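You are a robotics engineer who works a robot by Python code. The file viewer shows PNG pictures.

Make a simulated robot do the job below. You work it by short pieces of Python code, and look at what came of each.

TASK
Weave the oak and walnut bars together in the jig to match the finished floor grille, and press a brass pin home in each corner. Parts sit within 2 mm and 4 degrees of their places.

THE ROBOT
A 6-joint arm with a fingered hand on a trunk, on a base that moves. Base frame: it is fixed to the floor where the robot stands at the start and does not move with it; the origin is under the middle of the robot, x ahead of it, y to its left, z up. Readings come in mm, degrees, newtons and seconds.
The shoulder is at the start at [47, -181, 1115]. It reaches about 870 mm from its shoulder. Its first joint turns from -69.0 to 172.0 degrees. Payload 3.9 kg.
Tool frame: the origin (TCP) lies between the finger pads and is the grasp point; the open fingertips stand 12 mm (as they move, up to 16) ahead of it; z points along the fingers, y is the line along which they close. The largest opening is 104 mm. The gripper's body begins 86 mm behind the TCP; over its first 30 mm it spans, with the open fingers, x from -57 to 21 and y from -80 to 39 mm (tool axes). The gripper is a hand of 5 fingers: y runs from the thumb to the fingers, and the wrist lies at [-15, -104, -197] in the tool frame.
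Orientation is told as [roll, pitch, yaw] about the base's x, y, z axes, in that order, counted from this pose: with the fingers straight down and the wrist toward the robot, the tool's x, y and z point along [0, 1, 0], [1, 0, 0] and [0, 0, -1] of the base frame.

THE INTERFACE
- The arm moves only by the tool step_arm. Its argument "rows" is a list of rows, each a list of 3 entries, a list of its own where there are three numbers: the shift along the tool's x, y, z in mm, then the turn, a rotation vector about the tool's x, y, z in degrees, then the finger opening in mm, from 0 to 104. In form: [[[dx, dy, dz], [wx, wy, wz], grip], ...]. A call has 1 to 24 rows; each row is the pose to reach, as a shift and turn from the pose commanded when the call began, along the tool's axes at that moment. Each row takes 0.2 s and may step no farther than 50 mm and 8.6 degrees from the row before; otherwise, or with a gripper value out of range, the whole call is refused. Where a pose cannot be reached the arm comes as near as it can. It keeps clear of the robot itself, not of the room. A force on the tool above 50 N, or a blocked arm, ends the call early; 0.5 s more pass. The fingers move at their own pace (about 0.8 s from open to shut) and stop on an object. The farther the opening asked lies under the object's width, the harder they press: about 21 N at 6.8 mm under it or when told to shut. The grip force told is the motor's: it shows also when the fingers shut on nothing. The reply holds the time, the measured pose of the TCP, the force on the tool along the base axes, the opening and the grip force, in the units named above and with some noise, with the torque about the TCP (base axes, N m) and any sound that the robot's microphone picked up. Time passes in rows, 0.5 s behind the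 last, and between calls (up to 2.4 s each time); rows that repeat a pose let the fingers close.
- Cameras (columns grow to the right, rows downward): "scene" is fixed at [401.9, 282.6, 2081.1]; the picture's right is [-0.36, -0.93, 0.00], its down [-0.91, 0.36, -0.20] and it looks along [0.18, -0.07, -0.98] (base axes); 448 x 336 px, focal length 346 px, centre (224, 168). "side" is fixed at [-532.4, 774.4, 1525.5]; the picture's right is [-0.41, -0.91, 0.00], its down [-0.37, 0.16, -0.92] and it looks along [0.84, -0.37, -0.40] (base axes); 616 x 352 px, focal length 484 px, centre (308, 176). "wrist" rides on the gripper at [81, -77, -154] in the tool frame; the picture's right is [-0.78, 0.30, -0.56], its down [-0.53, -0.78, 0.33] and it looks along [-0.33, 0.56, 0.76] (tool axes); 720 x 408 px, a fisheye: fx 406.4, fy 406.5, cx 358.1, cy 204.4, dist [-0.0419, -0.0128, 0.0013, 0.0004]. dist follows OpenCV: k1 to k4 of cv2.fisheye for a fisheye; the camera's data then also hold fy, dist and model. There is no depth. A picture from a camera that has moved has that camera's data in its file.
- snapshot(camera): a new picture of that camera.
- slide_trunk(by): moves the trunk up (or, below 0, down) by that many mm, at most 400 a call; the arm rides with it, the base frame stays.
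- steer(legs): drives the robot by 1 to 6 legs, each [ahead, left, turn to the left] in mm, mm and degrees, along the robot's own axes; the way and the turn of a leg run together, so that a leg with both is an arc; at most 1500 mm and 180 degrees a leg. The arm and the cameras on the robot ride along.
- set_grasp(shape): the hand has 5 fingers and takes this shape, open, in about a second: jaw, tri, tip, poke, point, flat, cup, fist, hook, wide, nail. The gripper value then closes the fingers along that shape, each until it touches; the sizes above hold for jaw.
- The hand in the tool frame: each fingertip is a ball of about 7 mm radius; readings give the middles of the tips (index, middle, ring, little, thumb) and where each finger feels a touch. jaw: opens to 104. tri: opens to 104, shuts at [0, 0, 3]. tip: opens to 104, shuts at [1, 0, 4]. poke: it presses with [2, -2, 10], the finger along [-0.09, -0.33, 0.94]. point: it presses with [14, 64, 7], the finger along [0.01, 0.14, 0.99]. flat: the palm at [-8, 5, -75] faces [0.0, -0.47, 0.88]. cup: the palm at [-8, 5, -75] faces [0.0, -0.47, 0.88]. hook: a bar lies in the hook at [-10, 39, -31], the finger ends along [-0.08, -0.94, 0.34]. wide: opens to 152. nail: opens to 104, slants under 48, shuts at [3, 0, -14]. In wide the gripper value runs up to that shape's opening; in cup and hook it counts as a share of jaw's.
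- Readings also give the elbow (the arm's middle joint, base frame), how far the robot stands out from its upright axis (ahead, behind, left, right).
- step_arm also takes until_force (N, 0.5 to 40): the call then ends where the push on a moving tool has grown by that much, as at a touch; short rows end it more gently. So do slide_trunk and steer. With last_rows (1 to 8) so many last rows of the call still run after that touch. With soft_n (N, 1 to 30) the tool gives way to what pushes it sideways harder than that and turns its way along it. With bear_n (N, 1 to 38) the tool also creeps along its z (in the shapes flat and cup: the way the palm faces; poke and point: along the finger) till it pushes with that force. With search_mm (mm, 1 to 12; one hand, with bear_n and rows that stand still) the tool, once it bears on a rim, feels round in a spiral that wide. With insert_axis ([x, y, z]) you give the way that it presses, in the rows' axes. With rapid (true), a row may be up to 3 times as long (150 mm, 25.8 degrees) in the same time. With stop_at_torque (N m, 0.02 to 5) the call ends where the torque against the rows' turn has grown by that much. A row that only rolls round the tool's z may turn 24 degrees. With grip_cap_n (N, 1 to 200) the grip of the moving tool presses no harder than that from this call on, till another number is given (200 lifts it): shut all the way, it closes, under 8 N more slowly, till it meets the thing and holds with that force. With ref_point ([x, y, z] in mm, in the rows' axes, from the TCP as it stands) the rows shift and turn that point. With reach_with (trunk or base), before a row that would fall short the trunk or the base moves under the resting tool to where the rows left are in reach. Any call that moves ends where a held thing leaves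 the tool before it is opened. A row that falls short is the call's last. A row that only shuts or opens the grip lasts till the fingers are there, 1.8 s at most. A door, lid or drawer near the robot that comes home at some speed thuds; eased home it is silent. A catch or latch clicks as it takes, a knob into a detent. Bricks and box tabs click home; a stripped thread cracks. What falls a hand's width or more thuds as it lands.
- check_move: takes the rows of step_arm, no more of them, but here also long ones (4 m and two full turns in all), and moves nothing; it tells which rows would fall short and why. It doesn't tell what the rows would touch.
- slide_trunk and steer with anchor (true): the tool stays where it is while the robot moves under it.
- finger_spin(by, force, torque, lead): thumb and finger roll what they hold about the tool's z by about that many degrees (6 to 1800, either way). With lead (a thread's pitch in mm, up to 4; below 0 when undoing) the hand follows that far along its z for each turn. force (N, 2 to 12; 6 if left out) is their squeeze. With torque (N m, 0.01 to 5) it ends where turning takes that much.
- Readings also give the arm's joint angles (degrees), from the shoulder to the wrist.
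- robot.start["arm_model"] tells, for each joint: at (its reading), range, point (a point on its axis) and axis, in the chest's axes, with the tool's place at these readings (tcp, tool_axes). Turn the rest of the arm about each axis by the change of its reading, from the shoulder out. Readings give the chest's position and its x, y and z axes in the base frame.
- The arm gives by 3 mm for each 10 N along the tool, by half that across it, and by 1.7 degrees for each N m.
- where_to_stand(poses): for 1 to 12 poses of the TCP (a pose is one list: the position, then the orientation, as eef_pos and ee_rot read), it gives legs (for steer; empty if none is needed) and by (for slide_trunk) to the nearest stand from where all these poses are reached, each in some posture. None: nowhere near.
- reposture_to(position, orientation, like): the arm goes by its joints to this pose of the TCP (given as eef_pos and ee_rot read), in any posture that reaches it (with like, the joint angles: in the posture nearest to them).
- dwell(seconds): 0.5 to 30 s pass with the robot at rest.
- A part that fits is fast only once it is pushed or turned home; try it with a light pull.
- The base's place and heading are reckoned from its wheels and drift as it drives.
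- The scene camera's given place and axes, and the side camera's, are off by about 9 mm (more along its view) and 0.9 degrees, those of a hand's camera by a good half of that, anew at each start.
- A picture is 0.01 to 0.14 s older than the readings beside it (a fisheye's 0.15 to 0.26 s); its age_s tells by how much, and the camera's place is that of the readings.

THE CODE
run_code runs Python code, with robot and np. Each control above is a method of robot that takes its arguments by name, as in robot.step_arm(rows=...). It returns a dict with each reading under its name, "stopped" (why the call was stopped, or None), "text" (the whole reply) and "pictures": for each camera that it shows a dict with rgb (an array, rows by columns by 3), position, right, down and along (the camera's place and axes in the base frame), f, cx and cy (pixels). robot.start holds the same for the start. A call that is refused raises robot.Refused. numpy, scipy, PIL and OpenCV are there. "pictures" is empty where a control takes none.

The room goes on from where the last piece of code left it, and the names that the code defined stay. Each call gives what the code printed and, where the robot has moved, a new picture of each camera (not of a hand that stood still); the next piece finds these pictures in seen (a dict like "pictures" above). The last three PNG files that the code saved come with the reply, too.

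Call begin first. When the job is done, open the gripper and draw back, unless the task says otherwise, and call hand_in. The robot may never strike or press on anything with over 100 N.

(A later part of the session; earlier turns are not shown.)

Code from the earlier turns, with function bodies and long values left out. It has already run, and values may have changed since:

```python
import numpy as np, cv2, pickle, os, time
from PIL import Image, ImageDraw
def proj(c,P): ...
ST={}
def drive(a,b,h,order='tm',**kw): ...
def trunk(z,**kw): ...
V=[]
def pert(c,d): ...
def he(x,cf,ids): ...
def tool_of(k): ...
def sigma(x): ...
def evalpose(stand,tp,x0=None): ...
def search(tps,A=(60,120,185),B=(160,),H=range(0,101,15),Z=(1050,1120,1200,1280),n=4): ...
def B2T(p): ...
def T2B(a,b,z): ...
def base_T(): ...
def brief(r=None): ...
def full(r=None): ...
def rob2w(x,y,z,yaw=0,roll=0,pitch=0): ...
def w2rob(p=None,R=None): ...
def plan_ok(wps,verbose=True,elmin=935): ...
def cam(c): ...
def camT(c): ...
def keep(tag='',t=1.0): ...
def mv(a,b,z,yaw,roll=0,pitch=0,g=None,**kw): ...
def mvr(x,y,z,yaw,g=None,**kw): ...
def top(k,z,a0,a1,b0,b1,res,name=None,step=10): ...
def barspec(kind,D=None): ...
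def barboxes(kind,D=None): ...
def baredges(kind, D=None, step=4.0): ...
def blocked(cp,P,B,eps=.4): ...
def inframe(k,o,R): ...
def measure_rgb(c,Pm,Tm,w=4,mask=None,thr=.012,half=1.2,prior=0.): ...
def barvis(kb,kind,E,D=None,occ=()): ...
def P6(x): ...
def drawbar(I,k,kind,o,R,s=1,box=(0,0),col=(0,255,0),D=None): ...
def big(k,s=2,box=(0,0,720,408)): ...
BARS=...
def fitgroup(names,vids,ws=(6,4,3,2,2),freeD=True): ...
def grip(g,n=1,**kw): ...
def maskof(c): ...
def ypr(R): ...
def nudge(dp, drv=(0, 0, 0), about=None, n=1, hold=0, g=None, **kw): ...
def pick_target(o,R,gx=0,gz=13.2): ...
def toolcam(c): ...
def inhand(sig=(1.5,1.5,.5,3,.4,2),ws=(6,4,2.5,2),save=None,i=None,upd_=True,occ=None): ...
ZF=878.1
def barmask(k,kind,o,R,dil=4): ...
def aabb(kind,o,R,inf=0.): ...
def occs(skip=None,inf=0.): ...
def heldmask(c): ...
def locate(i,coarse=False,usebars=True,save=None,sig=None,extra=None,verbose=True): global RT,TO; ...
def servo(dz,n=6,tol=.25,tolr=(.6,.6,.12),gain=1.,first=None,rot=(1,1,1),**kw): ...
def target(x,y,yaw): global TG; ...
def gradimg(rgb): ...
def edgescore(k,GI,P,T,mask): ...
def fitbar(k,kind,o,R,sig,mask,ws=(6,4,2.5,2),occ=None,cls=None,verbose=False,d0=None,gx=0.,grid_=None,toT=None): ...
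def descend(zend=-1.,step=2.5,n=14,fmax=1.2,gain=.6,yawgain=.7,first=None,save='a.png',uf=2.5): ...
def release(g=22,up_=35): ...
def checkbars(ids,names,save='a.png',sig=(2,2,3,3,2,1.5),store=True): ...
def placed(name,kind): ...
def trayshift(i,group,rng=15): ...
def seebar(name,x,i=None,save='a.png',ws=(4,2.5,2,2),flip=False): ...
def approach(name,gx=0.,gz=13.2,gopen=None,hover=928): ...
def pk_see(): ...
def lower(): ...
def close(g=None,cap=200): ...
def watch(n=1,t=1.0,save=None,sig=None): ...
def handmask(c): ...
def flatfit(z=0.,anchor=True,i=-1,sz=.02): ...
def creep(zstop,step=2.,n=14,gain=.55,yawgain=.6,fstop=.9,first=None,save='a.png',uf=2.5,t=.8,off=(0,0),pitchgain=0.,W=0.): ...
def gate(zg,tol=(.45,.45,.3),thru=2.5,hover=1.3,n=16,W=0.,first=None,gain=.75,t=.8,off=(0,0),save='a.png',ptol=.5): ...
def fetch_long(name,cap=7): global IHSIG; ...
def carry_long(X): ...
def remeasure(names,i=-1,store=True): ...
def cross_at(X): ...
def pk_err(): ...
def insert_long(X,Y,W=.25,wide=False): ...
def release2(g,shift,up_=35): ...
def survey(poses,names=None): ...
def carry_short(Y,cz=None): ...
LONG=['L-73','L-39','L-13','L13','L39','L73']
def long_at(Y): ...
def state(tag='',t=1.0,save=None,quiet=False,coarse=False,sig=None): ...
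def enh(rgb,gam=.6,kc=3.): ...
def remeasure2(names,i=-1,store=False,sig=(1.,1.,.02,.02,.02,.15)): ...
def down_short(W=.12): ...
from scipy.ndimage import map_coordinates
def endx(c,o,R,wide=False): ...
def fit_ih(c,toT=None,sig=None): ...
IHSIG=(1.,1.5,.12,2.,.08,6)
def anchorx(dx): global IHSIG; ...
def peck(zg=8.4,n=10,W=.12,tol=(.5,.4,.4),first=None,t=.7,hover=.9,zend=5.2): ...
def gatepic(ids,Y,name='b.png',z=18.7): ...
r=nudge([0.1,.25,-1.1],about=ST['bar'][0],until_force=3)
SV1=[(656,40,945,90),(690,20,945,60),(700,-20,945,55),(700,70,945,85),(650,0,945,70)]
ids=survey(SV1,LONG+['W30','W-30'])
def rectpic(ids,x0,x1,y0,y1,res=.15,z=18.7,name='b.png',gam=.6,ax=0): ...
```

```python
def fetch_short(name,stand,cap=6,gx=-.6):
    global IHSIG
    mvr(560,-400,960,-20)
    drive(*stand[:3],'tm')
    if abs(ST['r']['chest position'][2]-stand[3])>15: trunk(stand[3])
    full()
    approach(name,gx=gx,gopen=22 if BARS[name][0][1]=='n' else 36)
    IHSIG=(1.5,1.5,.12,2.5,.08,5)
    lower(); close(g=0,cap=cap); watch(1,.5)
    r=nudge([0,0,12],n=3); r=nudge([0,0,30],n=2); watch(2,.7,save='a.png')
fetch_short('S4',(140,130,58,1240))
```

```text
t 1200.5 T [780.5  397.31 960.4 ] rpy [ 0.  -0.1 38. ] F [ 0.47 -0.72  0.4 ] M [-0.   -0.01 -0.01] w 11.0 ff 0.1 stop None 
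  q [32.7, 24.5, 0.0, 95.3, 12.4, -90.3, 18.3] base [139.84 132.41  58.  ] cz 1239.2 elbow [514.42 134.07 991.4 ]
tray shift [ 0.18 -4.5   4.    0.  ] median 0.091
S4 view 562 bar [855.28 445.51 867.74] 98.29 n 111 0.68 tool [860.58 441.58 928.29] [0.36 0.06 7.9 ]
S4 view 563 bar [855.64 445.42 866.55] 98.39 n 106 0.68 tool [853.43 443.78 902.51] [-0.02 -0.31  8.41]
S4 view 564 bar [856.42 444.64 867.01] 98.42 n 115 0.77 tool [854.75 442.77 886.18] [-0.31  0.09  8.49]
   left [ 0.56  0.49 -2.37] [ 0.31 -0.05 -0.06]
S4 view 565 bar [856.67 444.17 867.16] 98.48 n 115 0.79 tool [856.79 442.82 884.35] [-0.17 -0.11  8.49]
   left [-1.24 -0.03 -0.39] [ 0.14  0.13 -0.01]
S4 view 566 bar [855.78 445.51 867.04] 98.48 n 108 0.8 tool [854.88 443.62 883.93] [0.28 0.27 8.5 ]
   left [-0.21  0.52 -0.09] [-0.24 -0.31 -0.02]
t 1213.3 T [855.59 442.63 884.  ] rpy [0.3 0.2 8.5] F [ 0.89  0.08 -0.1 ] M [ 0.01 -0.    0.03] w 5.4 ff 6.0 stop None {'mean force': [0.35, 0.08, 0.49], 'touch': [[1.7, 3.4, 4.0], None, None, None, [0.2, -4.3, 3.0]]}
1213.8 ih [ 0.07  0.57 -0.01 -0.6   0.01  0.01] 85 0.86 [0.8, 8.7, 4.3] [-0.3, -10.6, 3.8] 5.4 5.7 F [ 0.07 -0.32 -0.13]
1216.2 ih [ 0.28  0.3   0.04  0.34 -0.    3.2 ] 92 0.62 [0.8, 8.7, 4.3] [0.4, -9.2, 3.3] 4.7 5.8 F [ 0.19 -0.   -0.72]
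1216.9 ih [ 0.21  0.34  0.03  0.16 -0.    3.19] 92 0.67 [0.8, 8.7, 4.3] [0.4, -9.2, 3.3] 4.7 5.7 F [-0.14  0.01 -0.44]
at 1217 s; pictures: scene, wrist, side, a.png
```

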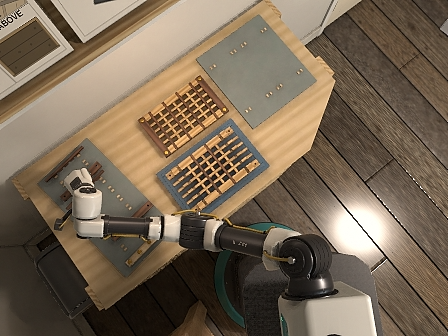

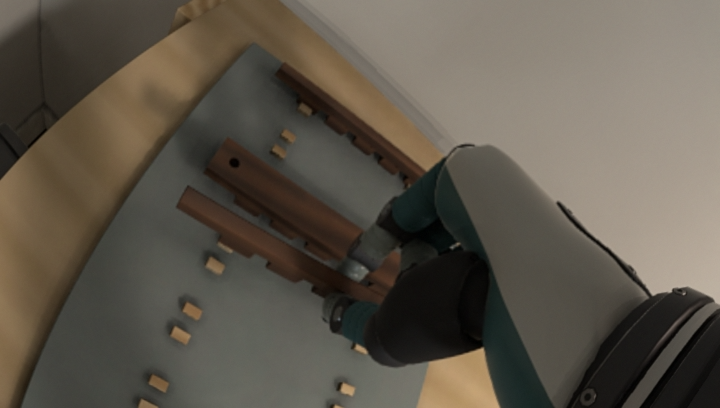

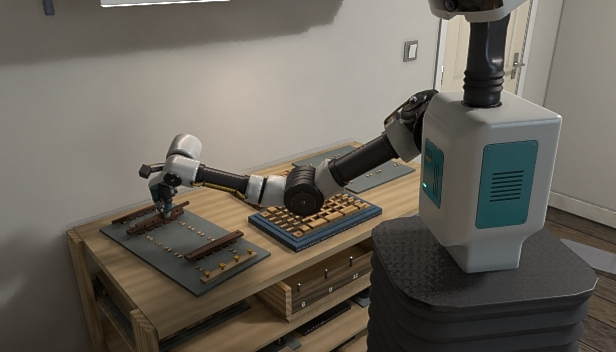

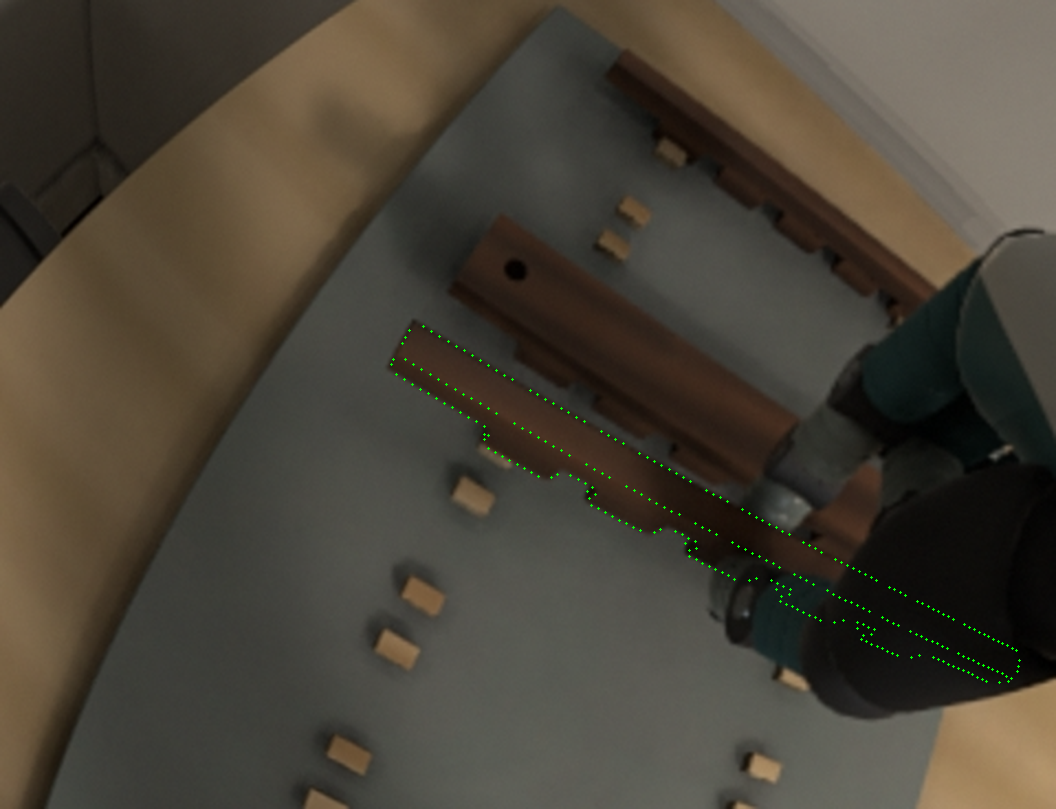

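```python
fr=carry_short(-90)
dx,dy,a=long_at(-90); target(dx,-90+dy+.25,180+a)
fr=servo(30,n=3,tol=1,tolr=(1.5,.5,.8),t=.8,save='a.png')
remeasure2(LONG)
```

```text
t 1226.4 T [661.37 -22.81 964.5 ] rpy [ 0.  -0.1 84.2] F [ 0.41 -0.59 -0.1 ] M [0.03 0.03 0.01] w 5.7 ff 5.8 stop None {'touch': [[1.0, 3.4, 3.4], None, None, None, [1.0, -5.6, 2.9]]}
  q [35.5, 35.0, 0.0, 92.4, 57.9, -94.4, -30.6] base [  20.58 -140.19   44.  ] cz 1238.0 elbow [ 417.69 -270.74 1027.7 ]
570 err [ 4.32 -2.55 70.01] rot [-3.13 -0.12 -6.04] | ih [ 1.02 -0.09  3.53  0.27] 0.72 jig 0.9 F [ 0.06 -0.04 -0.24]
long at -90 dx [-0.44  0.11  0.07  0.17  0.23  0.56] dy [-0.26 -0.27 -0.28 -0.22 -0.09  0.4 ] -> dx 0.15 (spread 0.16) dy -0.10 yaw 0.26 (spread 0.34)
571 err [ 4.18 -2.68 70.04] rot [-3.1  -0.14 -6.32] | ih [ 1.   -0.07  3.5   0.25] 0.72 jig 0.9 F [-0.31 -0.08 -0.49]
572 err [ 0.35 -1.05 28.7 ] rot [ 0.47 -0.31  1.78] | ih [0.5  0.09 2.99 2.34] 0.7 jig 0.84 F [ 0.06  0.05 -0.26]
573 err [ 0.05  0.2  30.74] rot [0.83 0.18 0.31] | ih [0.58 0.1  2.96 2.37] 0.71 jig 0.84 F [-0.14 -0.36 -0.14]
   L-73 [-0.51 -0.27] 0.02 n 176 0.9 sd [0.04 0.08 0.03]
   L-39 [ 0.34 -0.39] -0.13 n 134 0.87 sd [0.05 0.11 0.03]
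   L-13 [ 0.3  -0.26] -0.1 n 207 0.8 sd [0.04 0.11 0.03]
   L13 [ 0.07 -0.35] 0.01 n 171 0.8 sd [0.05 0.14 0.03]
   L39 [ 0.17 -0.08] 0.0 n 121 0.88 sd [0.06 0.17 0.03]
   L73 [ 0.39 -0.19] 0.06 n 87 0.86 sd [0.08 0.17 0.04]
at 1233 s; pictures: scene, wrist, side, a.png
```

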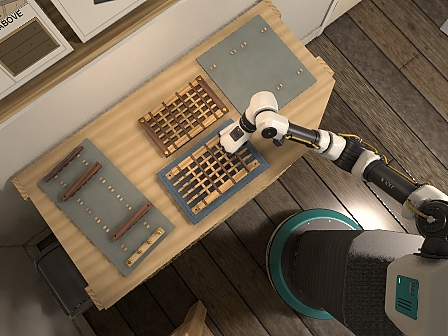

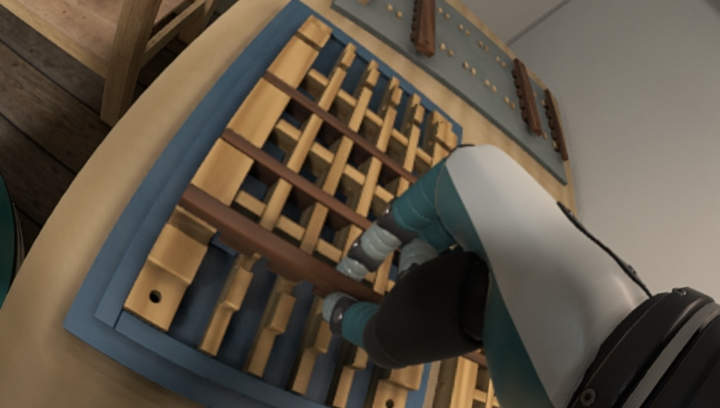

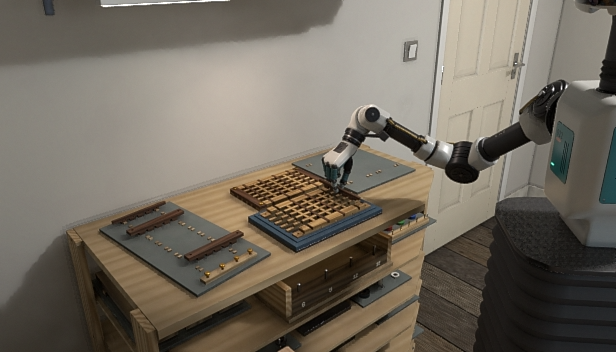

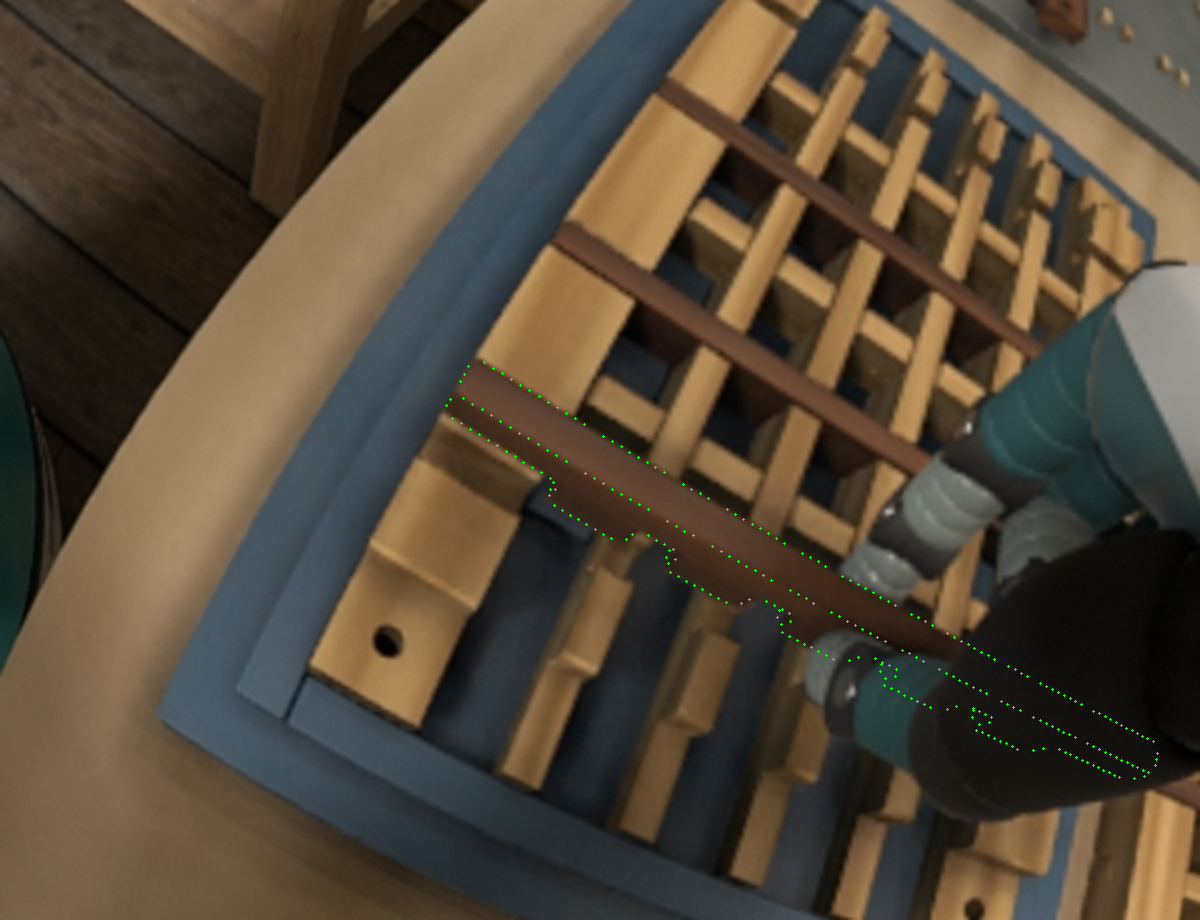

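```python
anchorx(.5)
target(0.05,-90+.05,180.22)
fr=down_short()
if fr is not None: fr=peck(first=fr,n=10,zg=8.4,tol=(.55,.45,.42))
```

```text
574 err [ 0.11  0.41 30.74] rot [1.16 0.17 0.32] | ih [0.11 0.1  2.64 2.34] 0.7 jig 0.83 F [-0.08 -0.03 -0.32]
575 err [ 0.06  0.36 26.71] rot [1.65 0.16 0.22] | ih [0.51 0.11 2.12 2.25] 0.71 jig 0.85 F [ 0.04  0.29 -0.26]
576 err [ 0.14  0.35 22.5 ] rot [0.66 0.18 0.07] | ih [ 0.51 -0.16  3.11  2.11] 0.7 jig 0.84 F [ 0.06  0.23 -0.02]
577 err [ 1.2   0.26 22.59] rot [ 1.01  0.16 -0.01] | ih [-0.5  -0.12  2.75  2.03] 0.71 jig 0.84 F [ 0.18 -0.12  0.11]
578 err [ 0.1   0.5  20.62] rot [1.1  0.13 0.02] | ih [-0.08 -0.15  2.67  2.05] 0.78 jig 0.84 F [-0.28  0.43 -0.4 ]
  go
579 err [ 0.21  0.16 15.38] rot [0.84 0.18 0.03] | ih [-0.09 -0.17  2.93  2.07] 0.71 jig 0.86 F [ 0.1  -0.16 -0.26]
  through
580 err [ 0.47 -0.02 13.43] rot [0.3  0.16 0.19] | ih [-0.34 -0.27  3.47  2.24] 0.74 jig 0.85 F [ 0.3   0.12 -0.18]
581 err [-0.38 -0.1  11.42] rot [-0.25  0.27 -0.15] | ih [ 0.51 -0.33  4.02  2.39] 0.69 jig 0.85 F [-0.01 -0.04  0.04]
582 err [-0.45  0.84  9.1 ] rot [ 0.08  0.27 -0.43] | ih [ 0.46 -0.35  3.7   2.12] 0.76 jig 0.84 F [-0.21 -0.02  0.19]
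583 err [-0.4   0.45  9.24] rot [-0.3  -0.07  0.62] | ih [ 0.5  -0.54  3.8   2.66] 0.62 jig 0.82 F [-0.47  0.53  0.23]
584 err [-0.45  0.21  9.27] rot [-0.11 -0.    0.67] | ih [ 0.5  -0.49  3.58  3.23] 0.67 jig 0.81 F [-0.13  0.66  0.03]
585 err [-0.36  0.22  9.64] rot [ 0.46  0.11 -0.06] | ih [-0.16 -0.4   2.94  2.95] 0.74 jig 0.8 F [ 0.06 -0.21  0.2 ]
  go
586 err [-0.43  0.2   8.55] rot [0.74 0.09 0.04] | ih [-0.1  -0.46  2.65  3.05] 0.71 jig 0.8 F [-0.37  0.26  0.4 ]
  go
587 err [-0.21  0.35  6.84] rot [-0.32  0.07  0.48] | ih [-0.09 -0.46  3.82  3.52] 0.75 jig 0.81 F [0.38 0.64 0.39]
  deeper
588 err [-0.37  0.31  6.08] rot [-0.35  0.04  1.17] | ih [ 0.07 -0.54  3.84  4.23] 0.79 jig 0.82 F [-0.03  0.96  0.84]
  deeper
589 err [-0.46  1.11  5.26] rot [-0.84 -0.02  1.99] | ih [-0.07 -0.36  4.32  5.08] 0.73 jig 0.81 F [ 0.23 -0.46  0.48]
  deeper
590 err [-0.34  1.15  3.45] rot [-0.31 -0.01  1.43] | ih [-0.15 -0.49  3.82  4.53] 0.75 jig 0.81 F [ 0.16 -0.09  0.49]
  through
at 1254 s; pictures: scene, wrist, side, a.png
```

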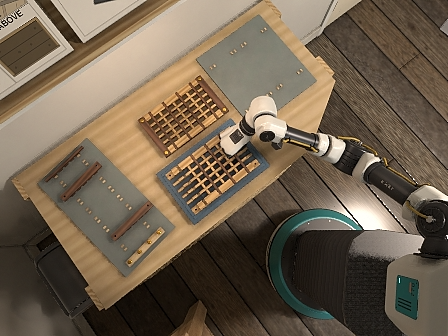

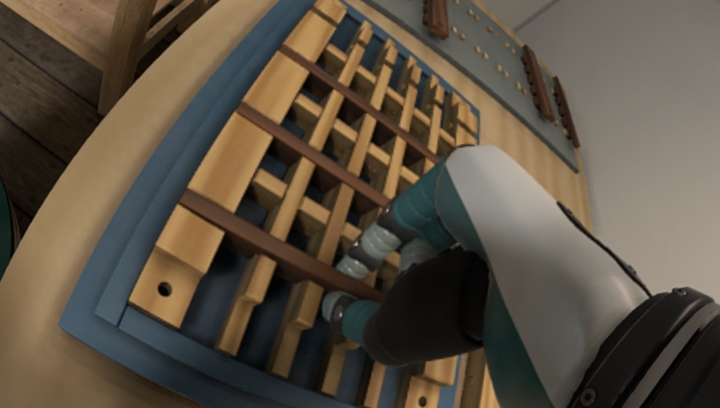

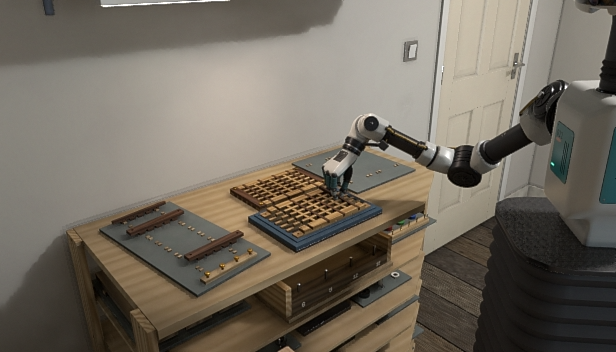

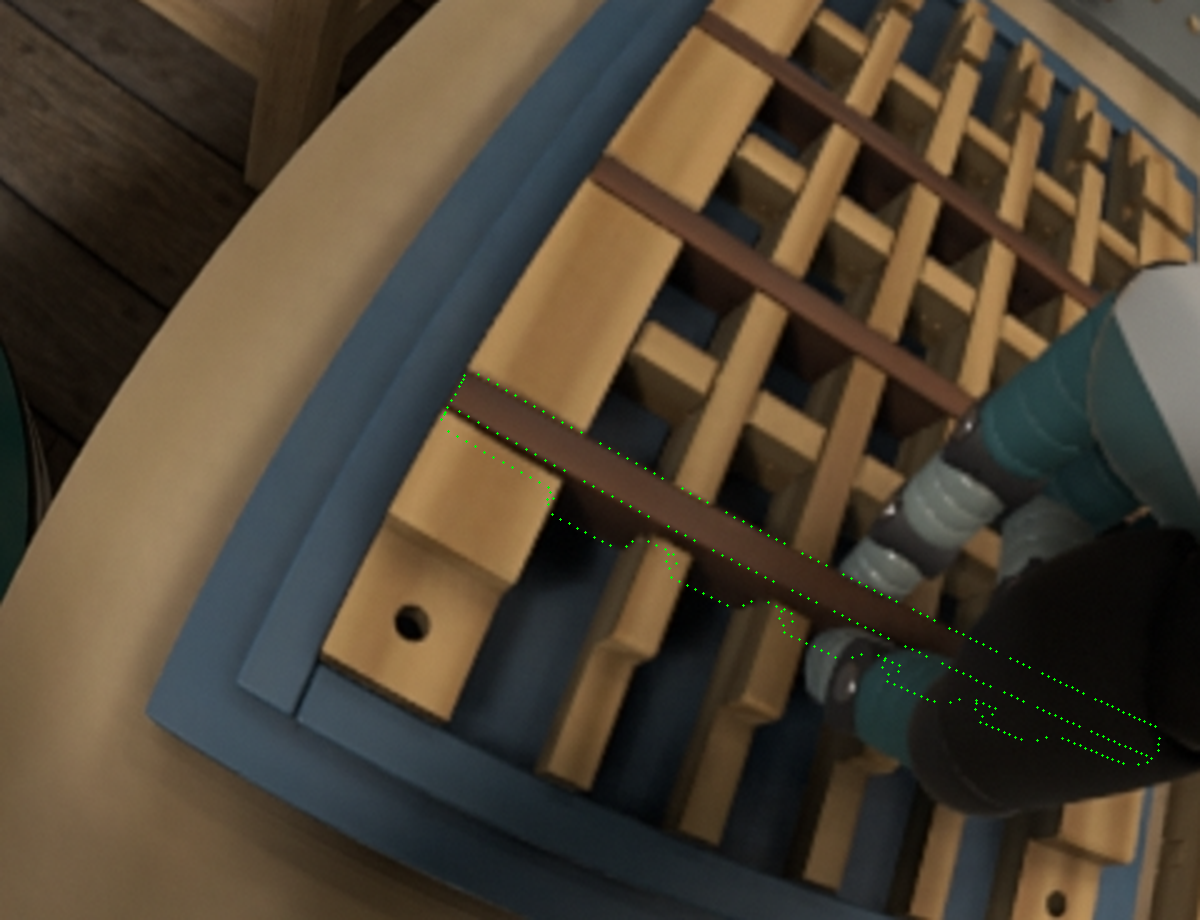

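```python
r=nudge([0.1,-.3,-1.1],about=ST['bar'][0],until_force=3); print(r['stopped'])
fr=state(save='a.png',t=.7)
```

```text
None
591 err [-0.26  0.69  2.66] rot [-0.4  -0.03  1.21] | ih [ 0.31 -0.59  3.92  4.33] 0.71 jig 0.81 F [-0.47  0.36  0.45]
at 1255 s; pictures: scene, wrist, side, a.png
```

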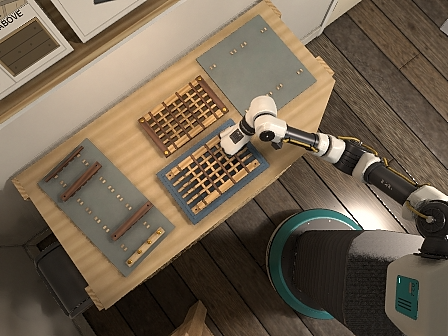

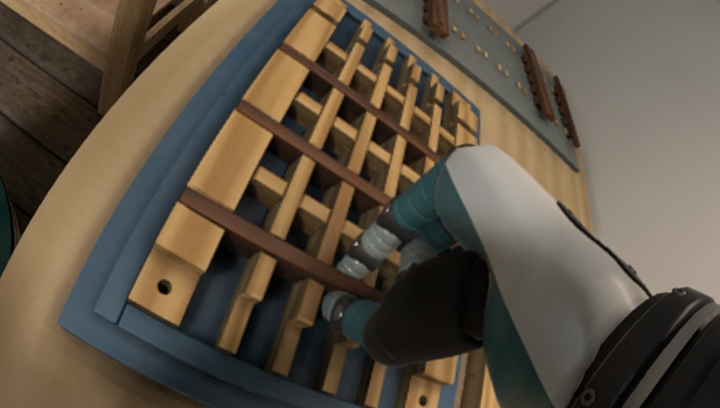

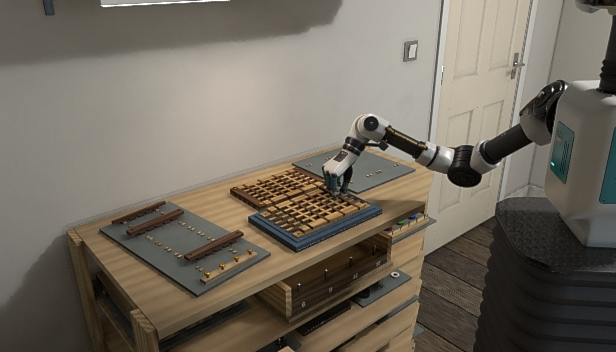

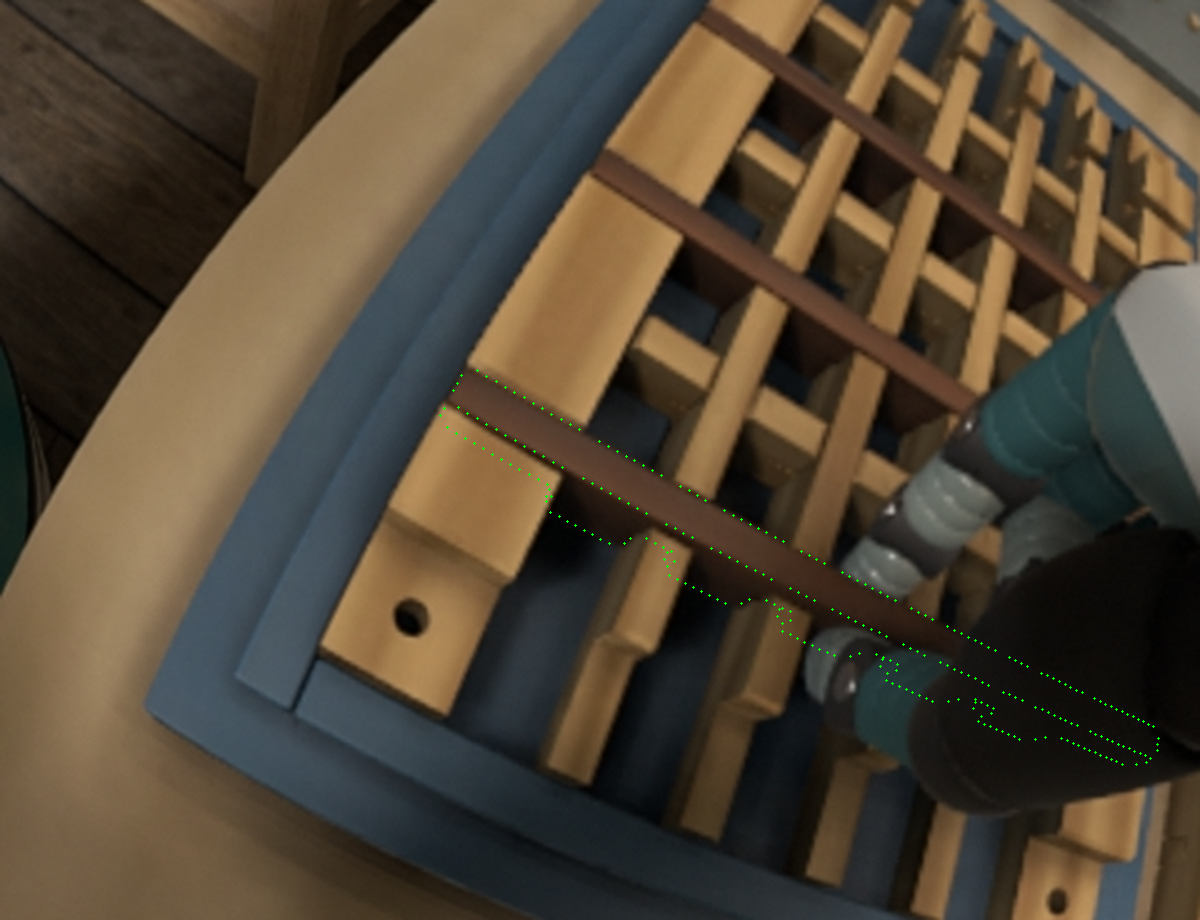

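```python
release2(12,[0.,-.3,1.5]); target(0,-90,180); placed('W-90','Wn')
SV1=[(660,-20,945,90),(700,-30,945,60),(700,-80,945,55),(700,20,945,85)]
ids=survey(SV1,LONG+['W30','W-30','W-90']); rectpic(ids,-92,92,-105,-75,res=.125)
```

```text
t 1256.2 T [657.96 -22.94 899.4 ] rpy [ 0.5  -3.1  87.05] F [-0.32 -0.52 -0.1 ] M [ 0.01 -0.01 -0.01] w 9.2 ff 0.0 stop None {'mean force': [-0.23, 0.29, -0.2]}
t 1257.1 T [657.8  -21.48 908.2 ] rpy [ 0.4  -3.1  87.15] F [-0.32  0.02 -0.1 ] M [-0.01 -0.02  0.03] w 9.9 ff 0.2 stop None 
L-73 free [-0.6  -0.28 -0.07] rot [0.21 0.12 0.02] n573 0.96 | flat [-0.56 -0.4 ] 0.03 0.92
L-39 free [ 0.43 -0.14 -0.37] rot [0.32 0.09 0.13] n352 0.92 | flat [ 0.41 -0.44] 0.09 0.88
L-13 free [ 0.43 -0.09 -0.45] rot [0.27 0.12 0.16] n652 0.88 | flat [ 0.35 -0.41] 0.09 0.87
L13 free [ 0.01 -0.34 -0.19] rot [0.25 0.44 0.47] n782 0.86 | flat [ 0.06 -0.47] 0.38 0.86
L39 free [ 0.41 -0.05 -0.16] rot [ 0.23 -0.02  0.19] n717 0.89 | flat [ 0.33 -0.16] 0.09 0.87
L73 free [ 0.3  -0.31  0.34] rot [0.2  0.02 0.16] n585 0.90 | flat [ 0.5  -0.16] 0.06 0.86
W30 free [0.14 0.06 0.69] rot [1.54 0.02 0.15] n454 0.67 | flat [0.21 0.04] -0.07 0.77
W-30 free [ 0.43 -0.03  0.4 ] rot [ 0.17 -0.32  0.03] n389 0.60 | flat [0.41 0.11] 0.13 0.66
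W-90 free [ 0.51 -0.31  1.52] rot [0.44 0.42 0.36] n329 0.62 | flat [ 0.65 -0.01] 0.17 0.68
at 1267 s; pictures: scene, wrist, side, a.png, b.png
```

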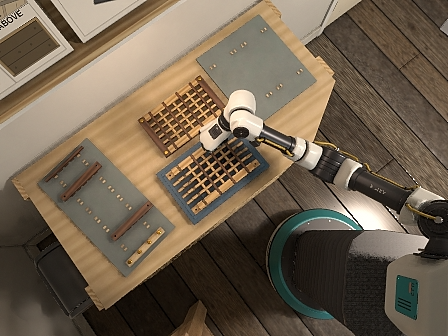

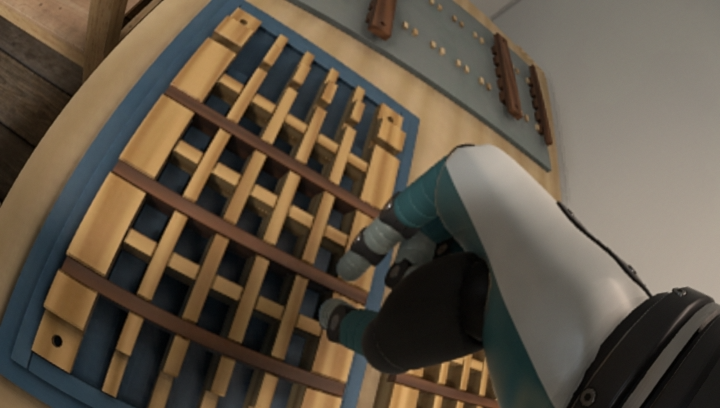

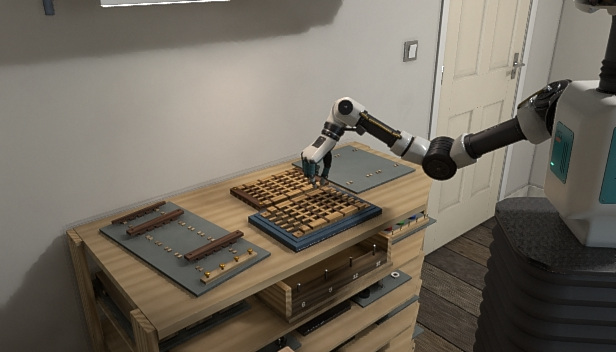

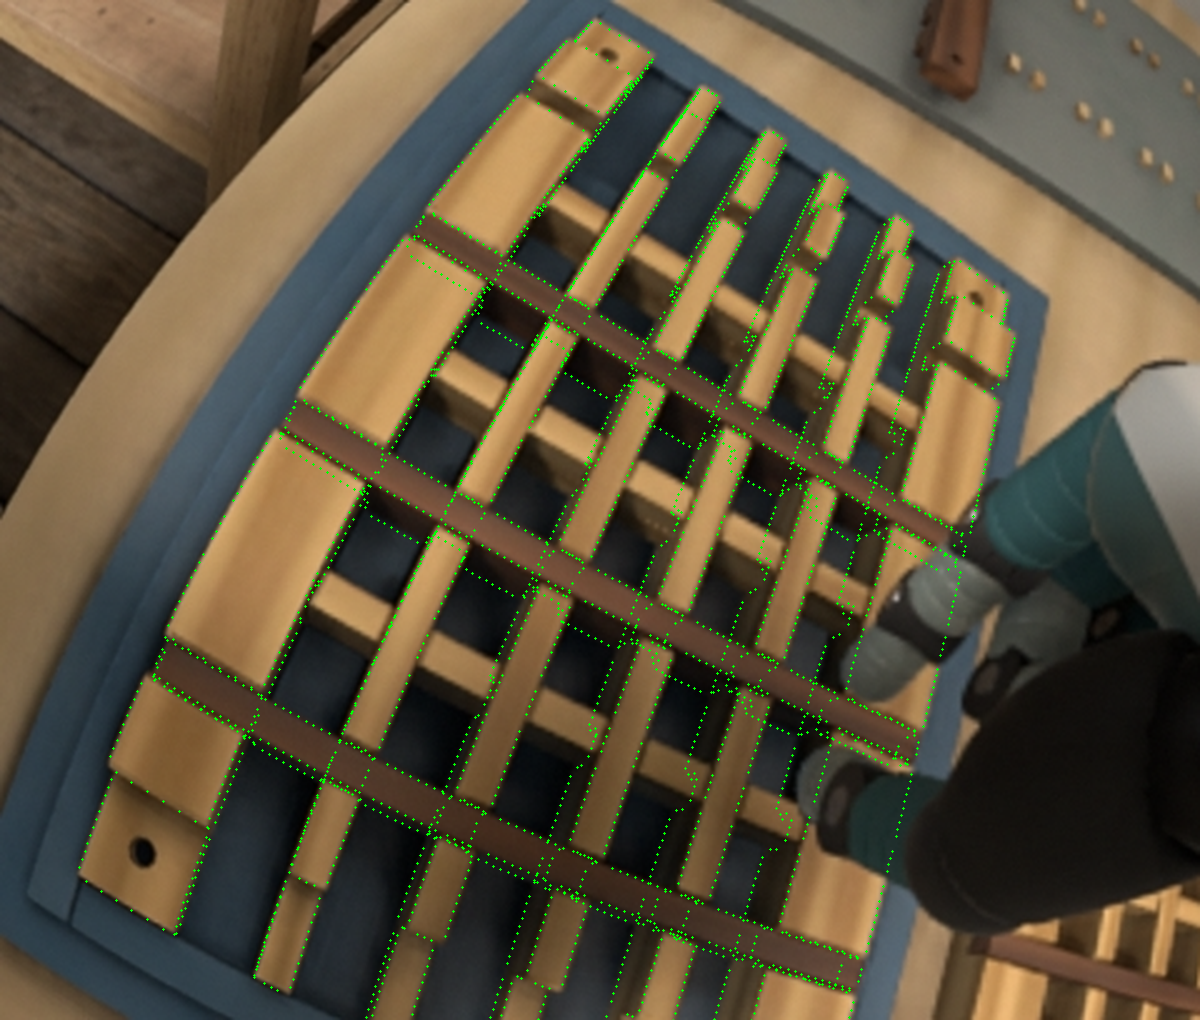

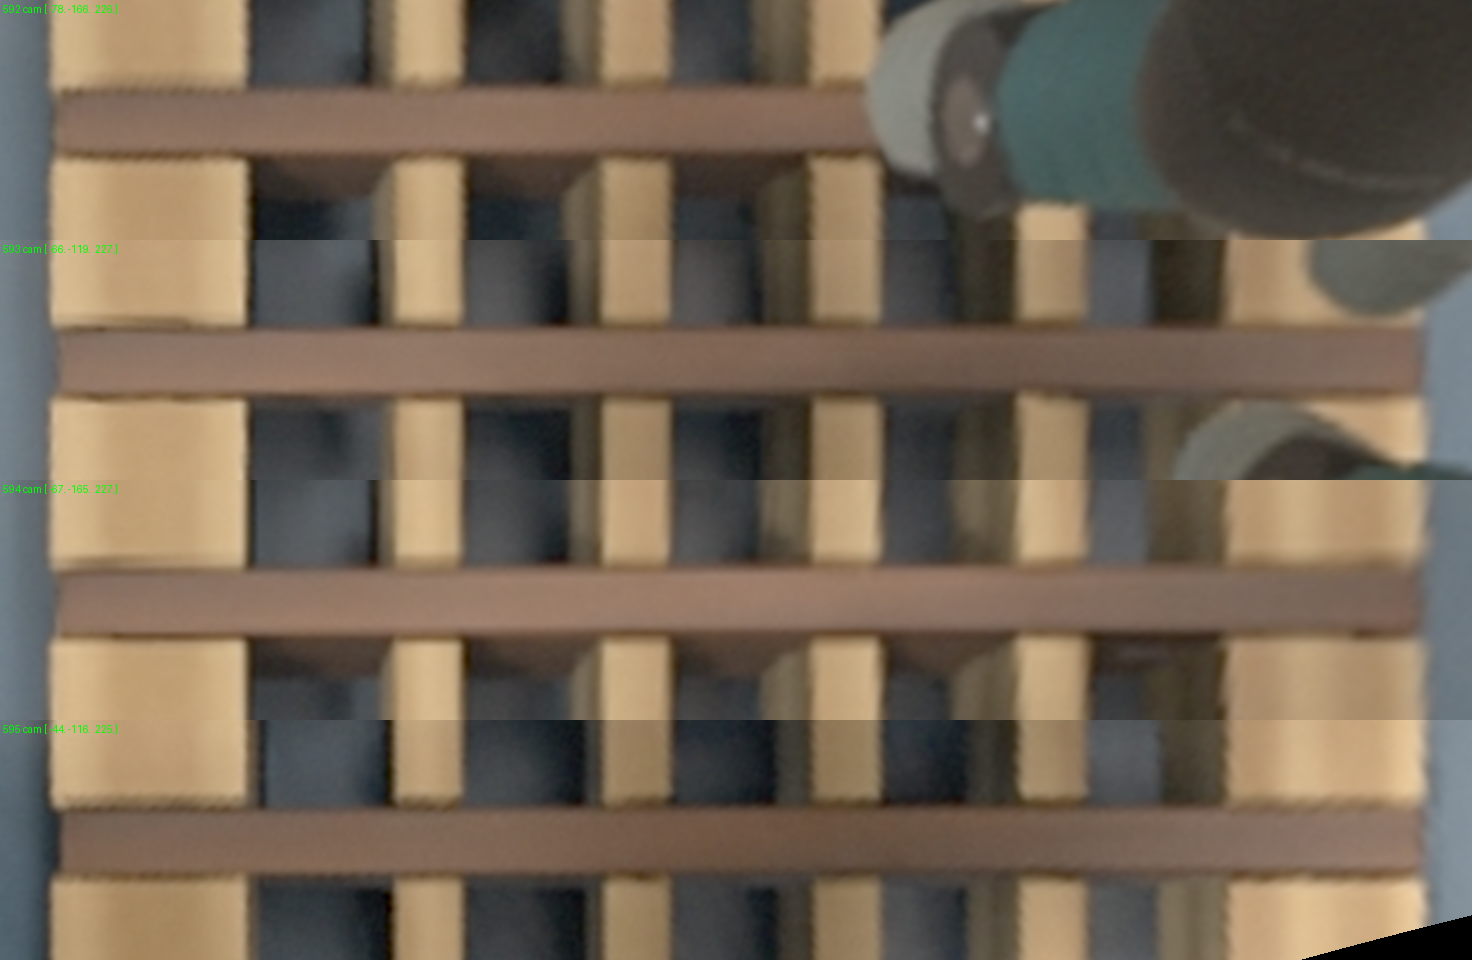

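```python
x=BARS['S1'][1]; tps=[(x[0]-4,x[1]+3,884,8.3),(x[0]-4,x[1]+3,930,8.3)]
search(tps,(165,175,185),(130,140,150),range(60,86,5),[1060,1100,1140,1180],n=10)
for st in ((172,140,72,1120),(172,140,72,1080),(165,132,72,1100),(180,150,72,1120)):
    print(st,[evalpose(st,tp)[2] for tp in tps+[(x[0]-4,x[1]+3,965,8.3)]])
print({k:v for k,v in ST['r'].items() if k not in ('pictures','text')})
```

```text
21.8 (185, 150, 70, 1140) [{'m': 38, 'j': 4, 'sg': 54, 'body': 177, 'tab': 52}, {'m': 33, 'j': 4, 'sg': 54, 'body': 184, 'tab': 72}]
   20.6 (185, 150, 65, 1100) [{'m': 34, 'j': 4, 'sg': 57, 'body': 183, 'tab': 29}, {'m': 30, 'j': 4, 'sg': 56, 'body': 190, 'tab': 55}]
   20.3 (185, 130, 70, 1100) [{'m': 34, 'j': 4, 'sg': 54, 'body': 190, 'tab': 30}, {'m': 30, 'j': 4, 'sg': 52, 'body': 197, 'tab': 55}]
   20.1 (185, 140, 65, 1100) [{'m': 35, 'j': 4, 'sg': 54, 'body': 184, 'tab': 37}, {'m': 32, 'j': 4, 'sg': 52, 'body': 190, 'tab': 63}]
   19.5 (175, 150, 70, 1100) [{'m': 34, 'j': 4, 'sg': 53, 'body': 192, 'tab': 28}, {'m': 30, 'j': 4, 'sg': 52, 'body': 199, 'tab': 53}]
   19.1 (185, 150, 75, 1140) [{'m': 36, 'j': 4, 'sg': 52, 'body': 183, 'tab': 45}, {'m': 31, 'j': 4, 'sg': 51, 'body': 190, 'tab': 64}]
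   19.0 (185, 140, 70, 1140) [{'m': 39, 'j': 4, 'sg': 51, 'body': 177, 'tab': 59}, {'m': 35, 'j': 4, 'sg': 51, 'body': 184, 'tab': 79}]
   18.6 (185, 140, 75, 1140) [{'m': 37, 'j': 4, 'sg': 51, 'body': 183, 'tab': 49}, {'m': 32, 'j': 4, 'sg': 51, 'body': 190, 'tab': 68}]
   17.8 (185, 150, 75, 1180) [{'m': 42, 'j': 4, 'sg': 50, 'body': 172, 'tab': 80}, {'m': 37, 'j': 4, 'sg': 50, 'body': 179, 'tab': 95}]
   17.4 (175, 140, 70, 1100) [{'m': 35, 'j': 4, 'sg': 51, 'body': 193, 'tab': 34}, {'m': 31, 'j': 4, 'sg': 49, 'body': 199, 'tab': 60}]
(172, 140, 72, 1120) [{'m': 38, 'j': 4, 'sg': 47, 'body': 189, 'tab': 52}, {'m': 34, 'j': 4, 'sg': 46, 'body': 196, 'tab': 74}, {'m': 32, 'j': 4, 'sg': 44, 'body': 200, 'tab': 96}]
(172, 140, 72, 1080) [{'m': 31, 'j': 4, 'sg': 51, 'body': 202, 'tab': 16}, {'m': 28, 'j': 4, 'sg': 49, 'body': 209, 'tab': 43}, {'m': 26, 'j': 4, 'sg': 47, 'body': 213, 'tab': 69}]
(165, 132, 72, 1100) [{'m': 38, 'j': 4, 'sg': 43, 'body': 198, 'tab': 48}, {'m': 34, 'j': 4, 'sg': 42, 'body': 204, 'tab': 74}, {'m': 32, 'j': 4, 'sg': 39, 'body': 208, 'tab': 99}]
(180, 150, 72, 1120) [{'m': 35, 'j': 4, 'sg': 53, 'body': 186, 'tab': 37}, {'m': 30, 'j': 4, 'sg': 52, 'body': 193, 'tab': 58}, {'m': 28, 'j': 4, 'sg': 51, 'body': 198, 'tab': 79}]
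{'stopped': None, 'time_s': 1266.6, 'eef_pos': [639.8, 251.9, 942.3], 'ee_rot': [0.1, 0.2, 106.7], 'force': [-0.8, 0.9, 0.4], 'mean force': [0.17, -0.1, 0.1], 'moment': [-0.02, 0.0, -0.01], 'grip_width': 10.5, 'finger_force': 0.1, 'shape': 'tip', 'fingertips': [[1.2, 12.8, 4.5], [-9.0, -3.9, -47.7], [-25.2, -7.5, -56.3], [-36.8, -7.9, -62.7], [0.3, -13.7, 3.0]], 'joint angles': [46.9, 25.6, 0.0, 72.5, 47.6, -92.7, -42.2], 'elbow': [464.0, -54.5, 1047.8], 'trunk travel left (down, up)': [-342.0, 115.0], 'robot x, y, heading': [68.3, -147.8, 65.3], 'stands out': [660.0, 313.0, 284.0, 484.0], 'chest position': [63.0, -164.9, 1238.1], 'chest axes': [[0.4164, 0.9084, -0.0379], [-0.909, 0.4168, 0.0031], [0.0187, 0.0332, 0.9993]]}
at 1267 s; pictures: none, as the robot has not moved
```

```python
mvr(560,-400,965,-20)
drive(168,136,71,'tm'); full()
mvr(620,-430,965,-45)
trunk(1135,anchor=True); full(); print(ST['r']['stands out'])
approach('S1',gx=-.6,gopen=22); full()
```

```text
t 1273.0 T [725.46 548.32 967.8 ] rpy [ 0.1  -0.3  51.98] F [ 0.15 -0.17 -0.6 ] M [ 0.02  0.05 -0.01] w 10.5 ff 0.1 stop None 
  q [32.6, 25.0, 0.0, 97.0, 13.0, -91.9, 18.6] base [171.36 146.64  72.08] cz 1239.4 elbow [536.27 234.67 994.9 ]
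t 1276.6 T [771.02 605.99 964.2 ] rpy [-0.1   0.1  26.98] F [-0.17  0.39 -0.4 ] M [ 0.   -0.02 -0.02] w 10.5 ff 0.1 stop None 
  q [60.5, 17.2, 0.0, 77.7, -9.6, -100.6, 29.1] base [171.28 146.45  72.08] cz 1134.0 elbow [534.19 358.87 968.8 ]
[668.0, 313.0, 290.0, 489.0]
tray shift [ 0.17 -2.5  10.    0.  ] median 0.084
S1 view 596 bar [987.76 470.81 867.56] 98.36 n 119 0.7 tool [991.7  461.96 925.59] [-0.19  0.04  8.31]
t 1279.9 T [991.3  460.48 926.4 ] rpy [-0.1   0.1   8.28] F [ 0.04 -0.45 -0.3 ] M [-0.    0.04  0.  ] w 20.3 ff 0.1 stop None {'mean force': [0.2, -0.11, 0.19]}
  q [66.2, 40.2, 0.0, 46.3, -0.1, -79.4, 33.0] base [171.32 146.54  72.08] cz 1135.8 elbow [ 629.45  282.49 1027.4 ]
at 1280 s; pictures: scene, wrist, side, a.png
```

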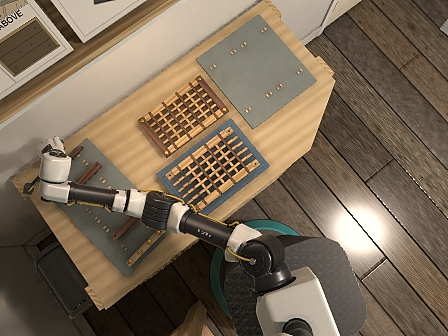

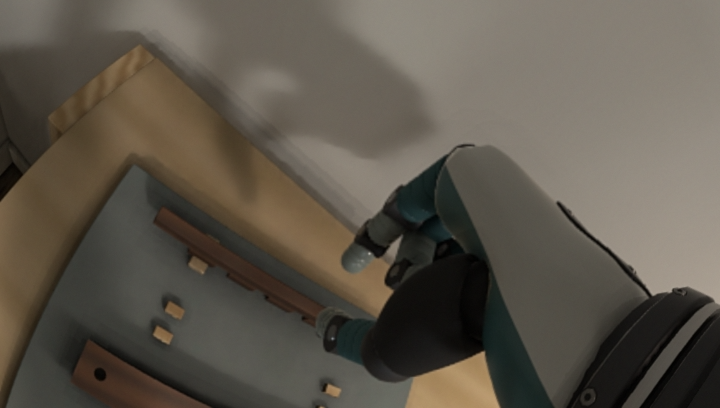

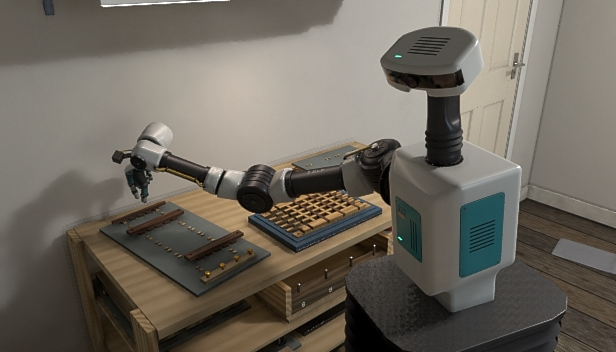

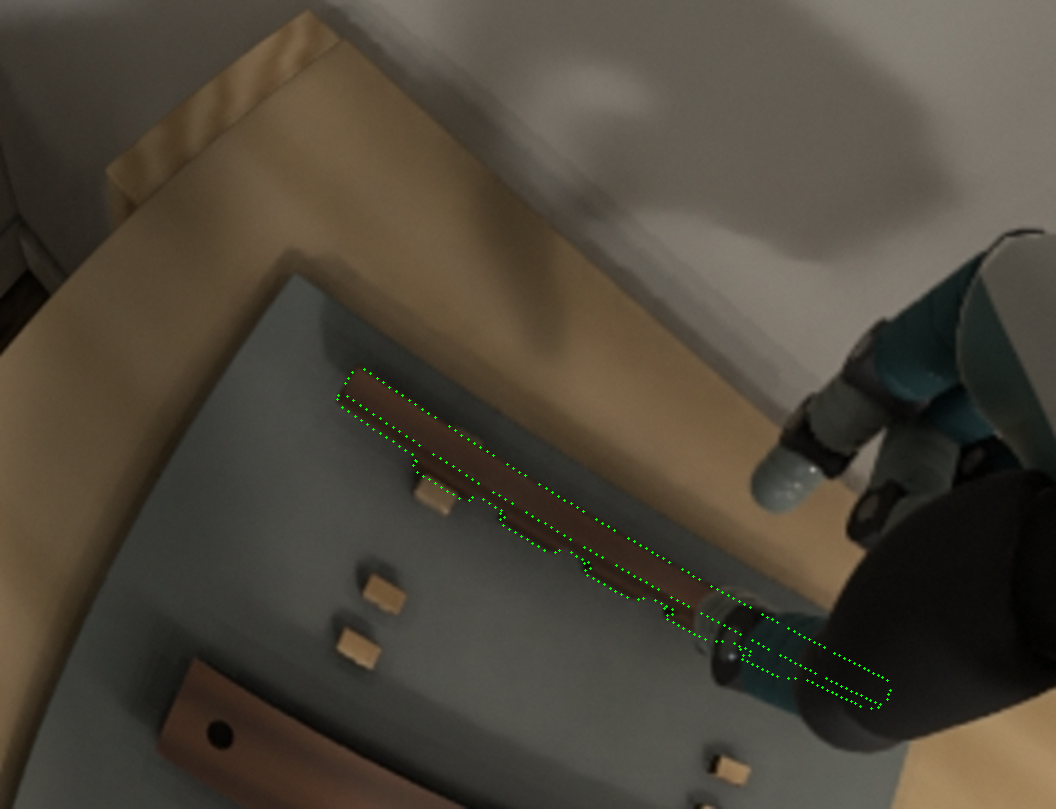

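```python
IHSIG=(1.5,1.5,.12,2.5,.08,5)
lower(); close(g=0,cap=6); watch(1,.5)
r=nudge([0,0,12],n=3); r=nudge([-8,0,30],n=2); watch(2,.7,save='a.png'); full()
```

```text
S1 view 597 bar [988.2  469.79 867.82] 98.61 n 110 0.65 tool [986.22 469.03 907.44] [ 0.1  -0.23  8.26]
S1 view 598 bar [989.16 470.63 866.53] 98.32 n 112 0.86 tool [988.5  469.79 883.43] [0.16 0.02 8.6 ]
   left [-0.46 -0.53 -0.1 ] [-0.16 -0.05 -0.29]
t 1287.8 T [987.04 468.19 883.4 ] rpy [ 0.   -0.1   8.58] F [-0.61 -1.26  0.2 ] M [-0.02  0.03 -0.03] w 4.6 ff 6.0 stop None {'mean force': [-0.76, -0.45, 0.0], 'touch': [[1.0, 6.2, 3.3], None, None, None, [-1.0, -2.8, 3.0]]}
1288.3 ih [ 0.05 -1.84  0.04  4.94 -0.   -0.03] 90 0.81 [0.8, 9.1, 3.9] [0.1, -8.9, 2.5] 4.7 6.0 F [-0.6   0.1   0.09]
1290.8 ih [-0.12 -2.23  0.04  4.82 -0.01  0.96] 85 0.74 [0.9, 9.8, 4.1] [0.1, -8.9, 2.5] 4.8 6.0 F [-0.4   0.03  0.22]
1291.5 ih [ 0.43 -2.2   0.06  4.93 -0.01  0.93] 85 0.65 [0.9, 9.8, 4.1] [0.1, -8.9, 2.5] 4.8 5.5 F [-0.31  0.44  0.42]
t 1291.5 T [978.83 468.65 927.2 ] rpy [0.   0.2  8.58] F [-0.04 -0.09  0.3 ] M [-0.02  0.01  0.02] w 4.8 ff 5.5 stop None {'mean force': [-0.45, 0.3, 0.42], 'touch': [[0.5, 5.5, 2.8], None, None, None, [-0.7, -2.7, 2.7]]}
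  q [64.2, 39.6, 0.0, 50.2, 0.4, -81.7, 34.3] base [171.32 146.54  72.08] cz 1135.8 elbow [ 625.08  285.3  1018.4 ]
at 1291 s; pictures: scene, wrist, side, a.png
```

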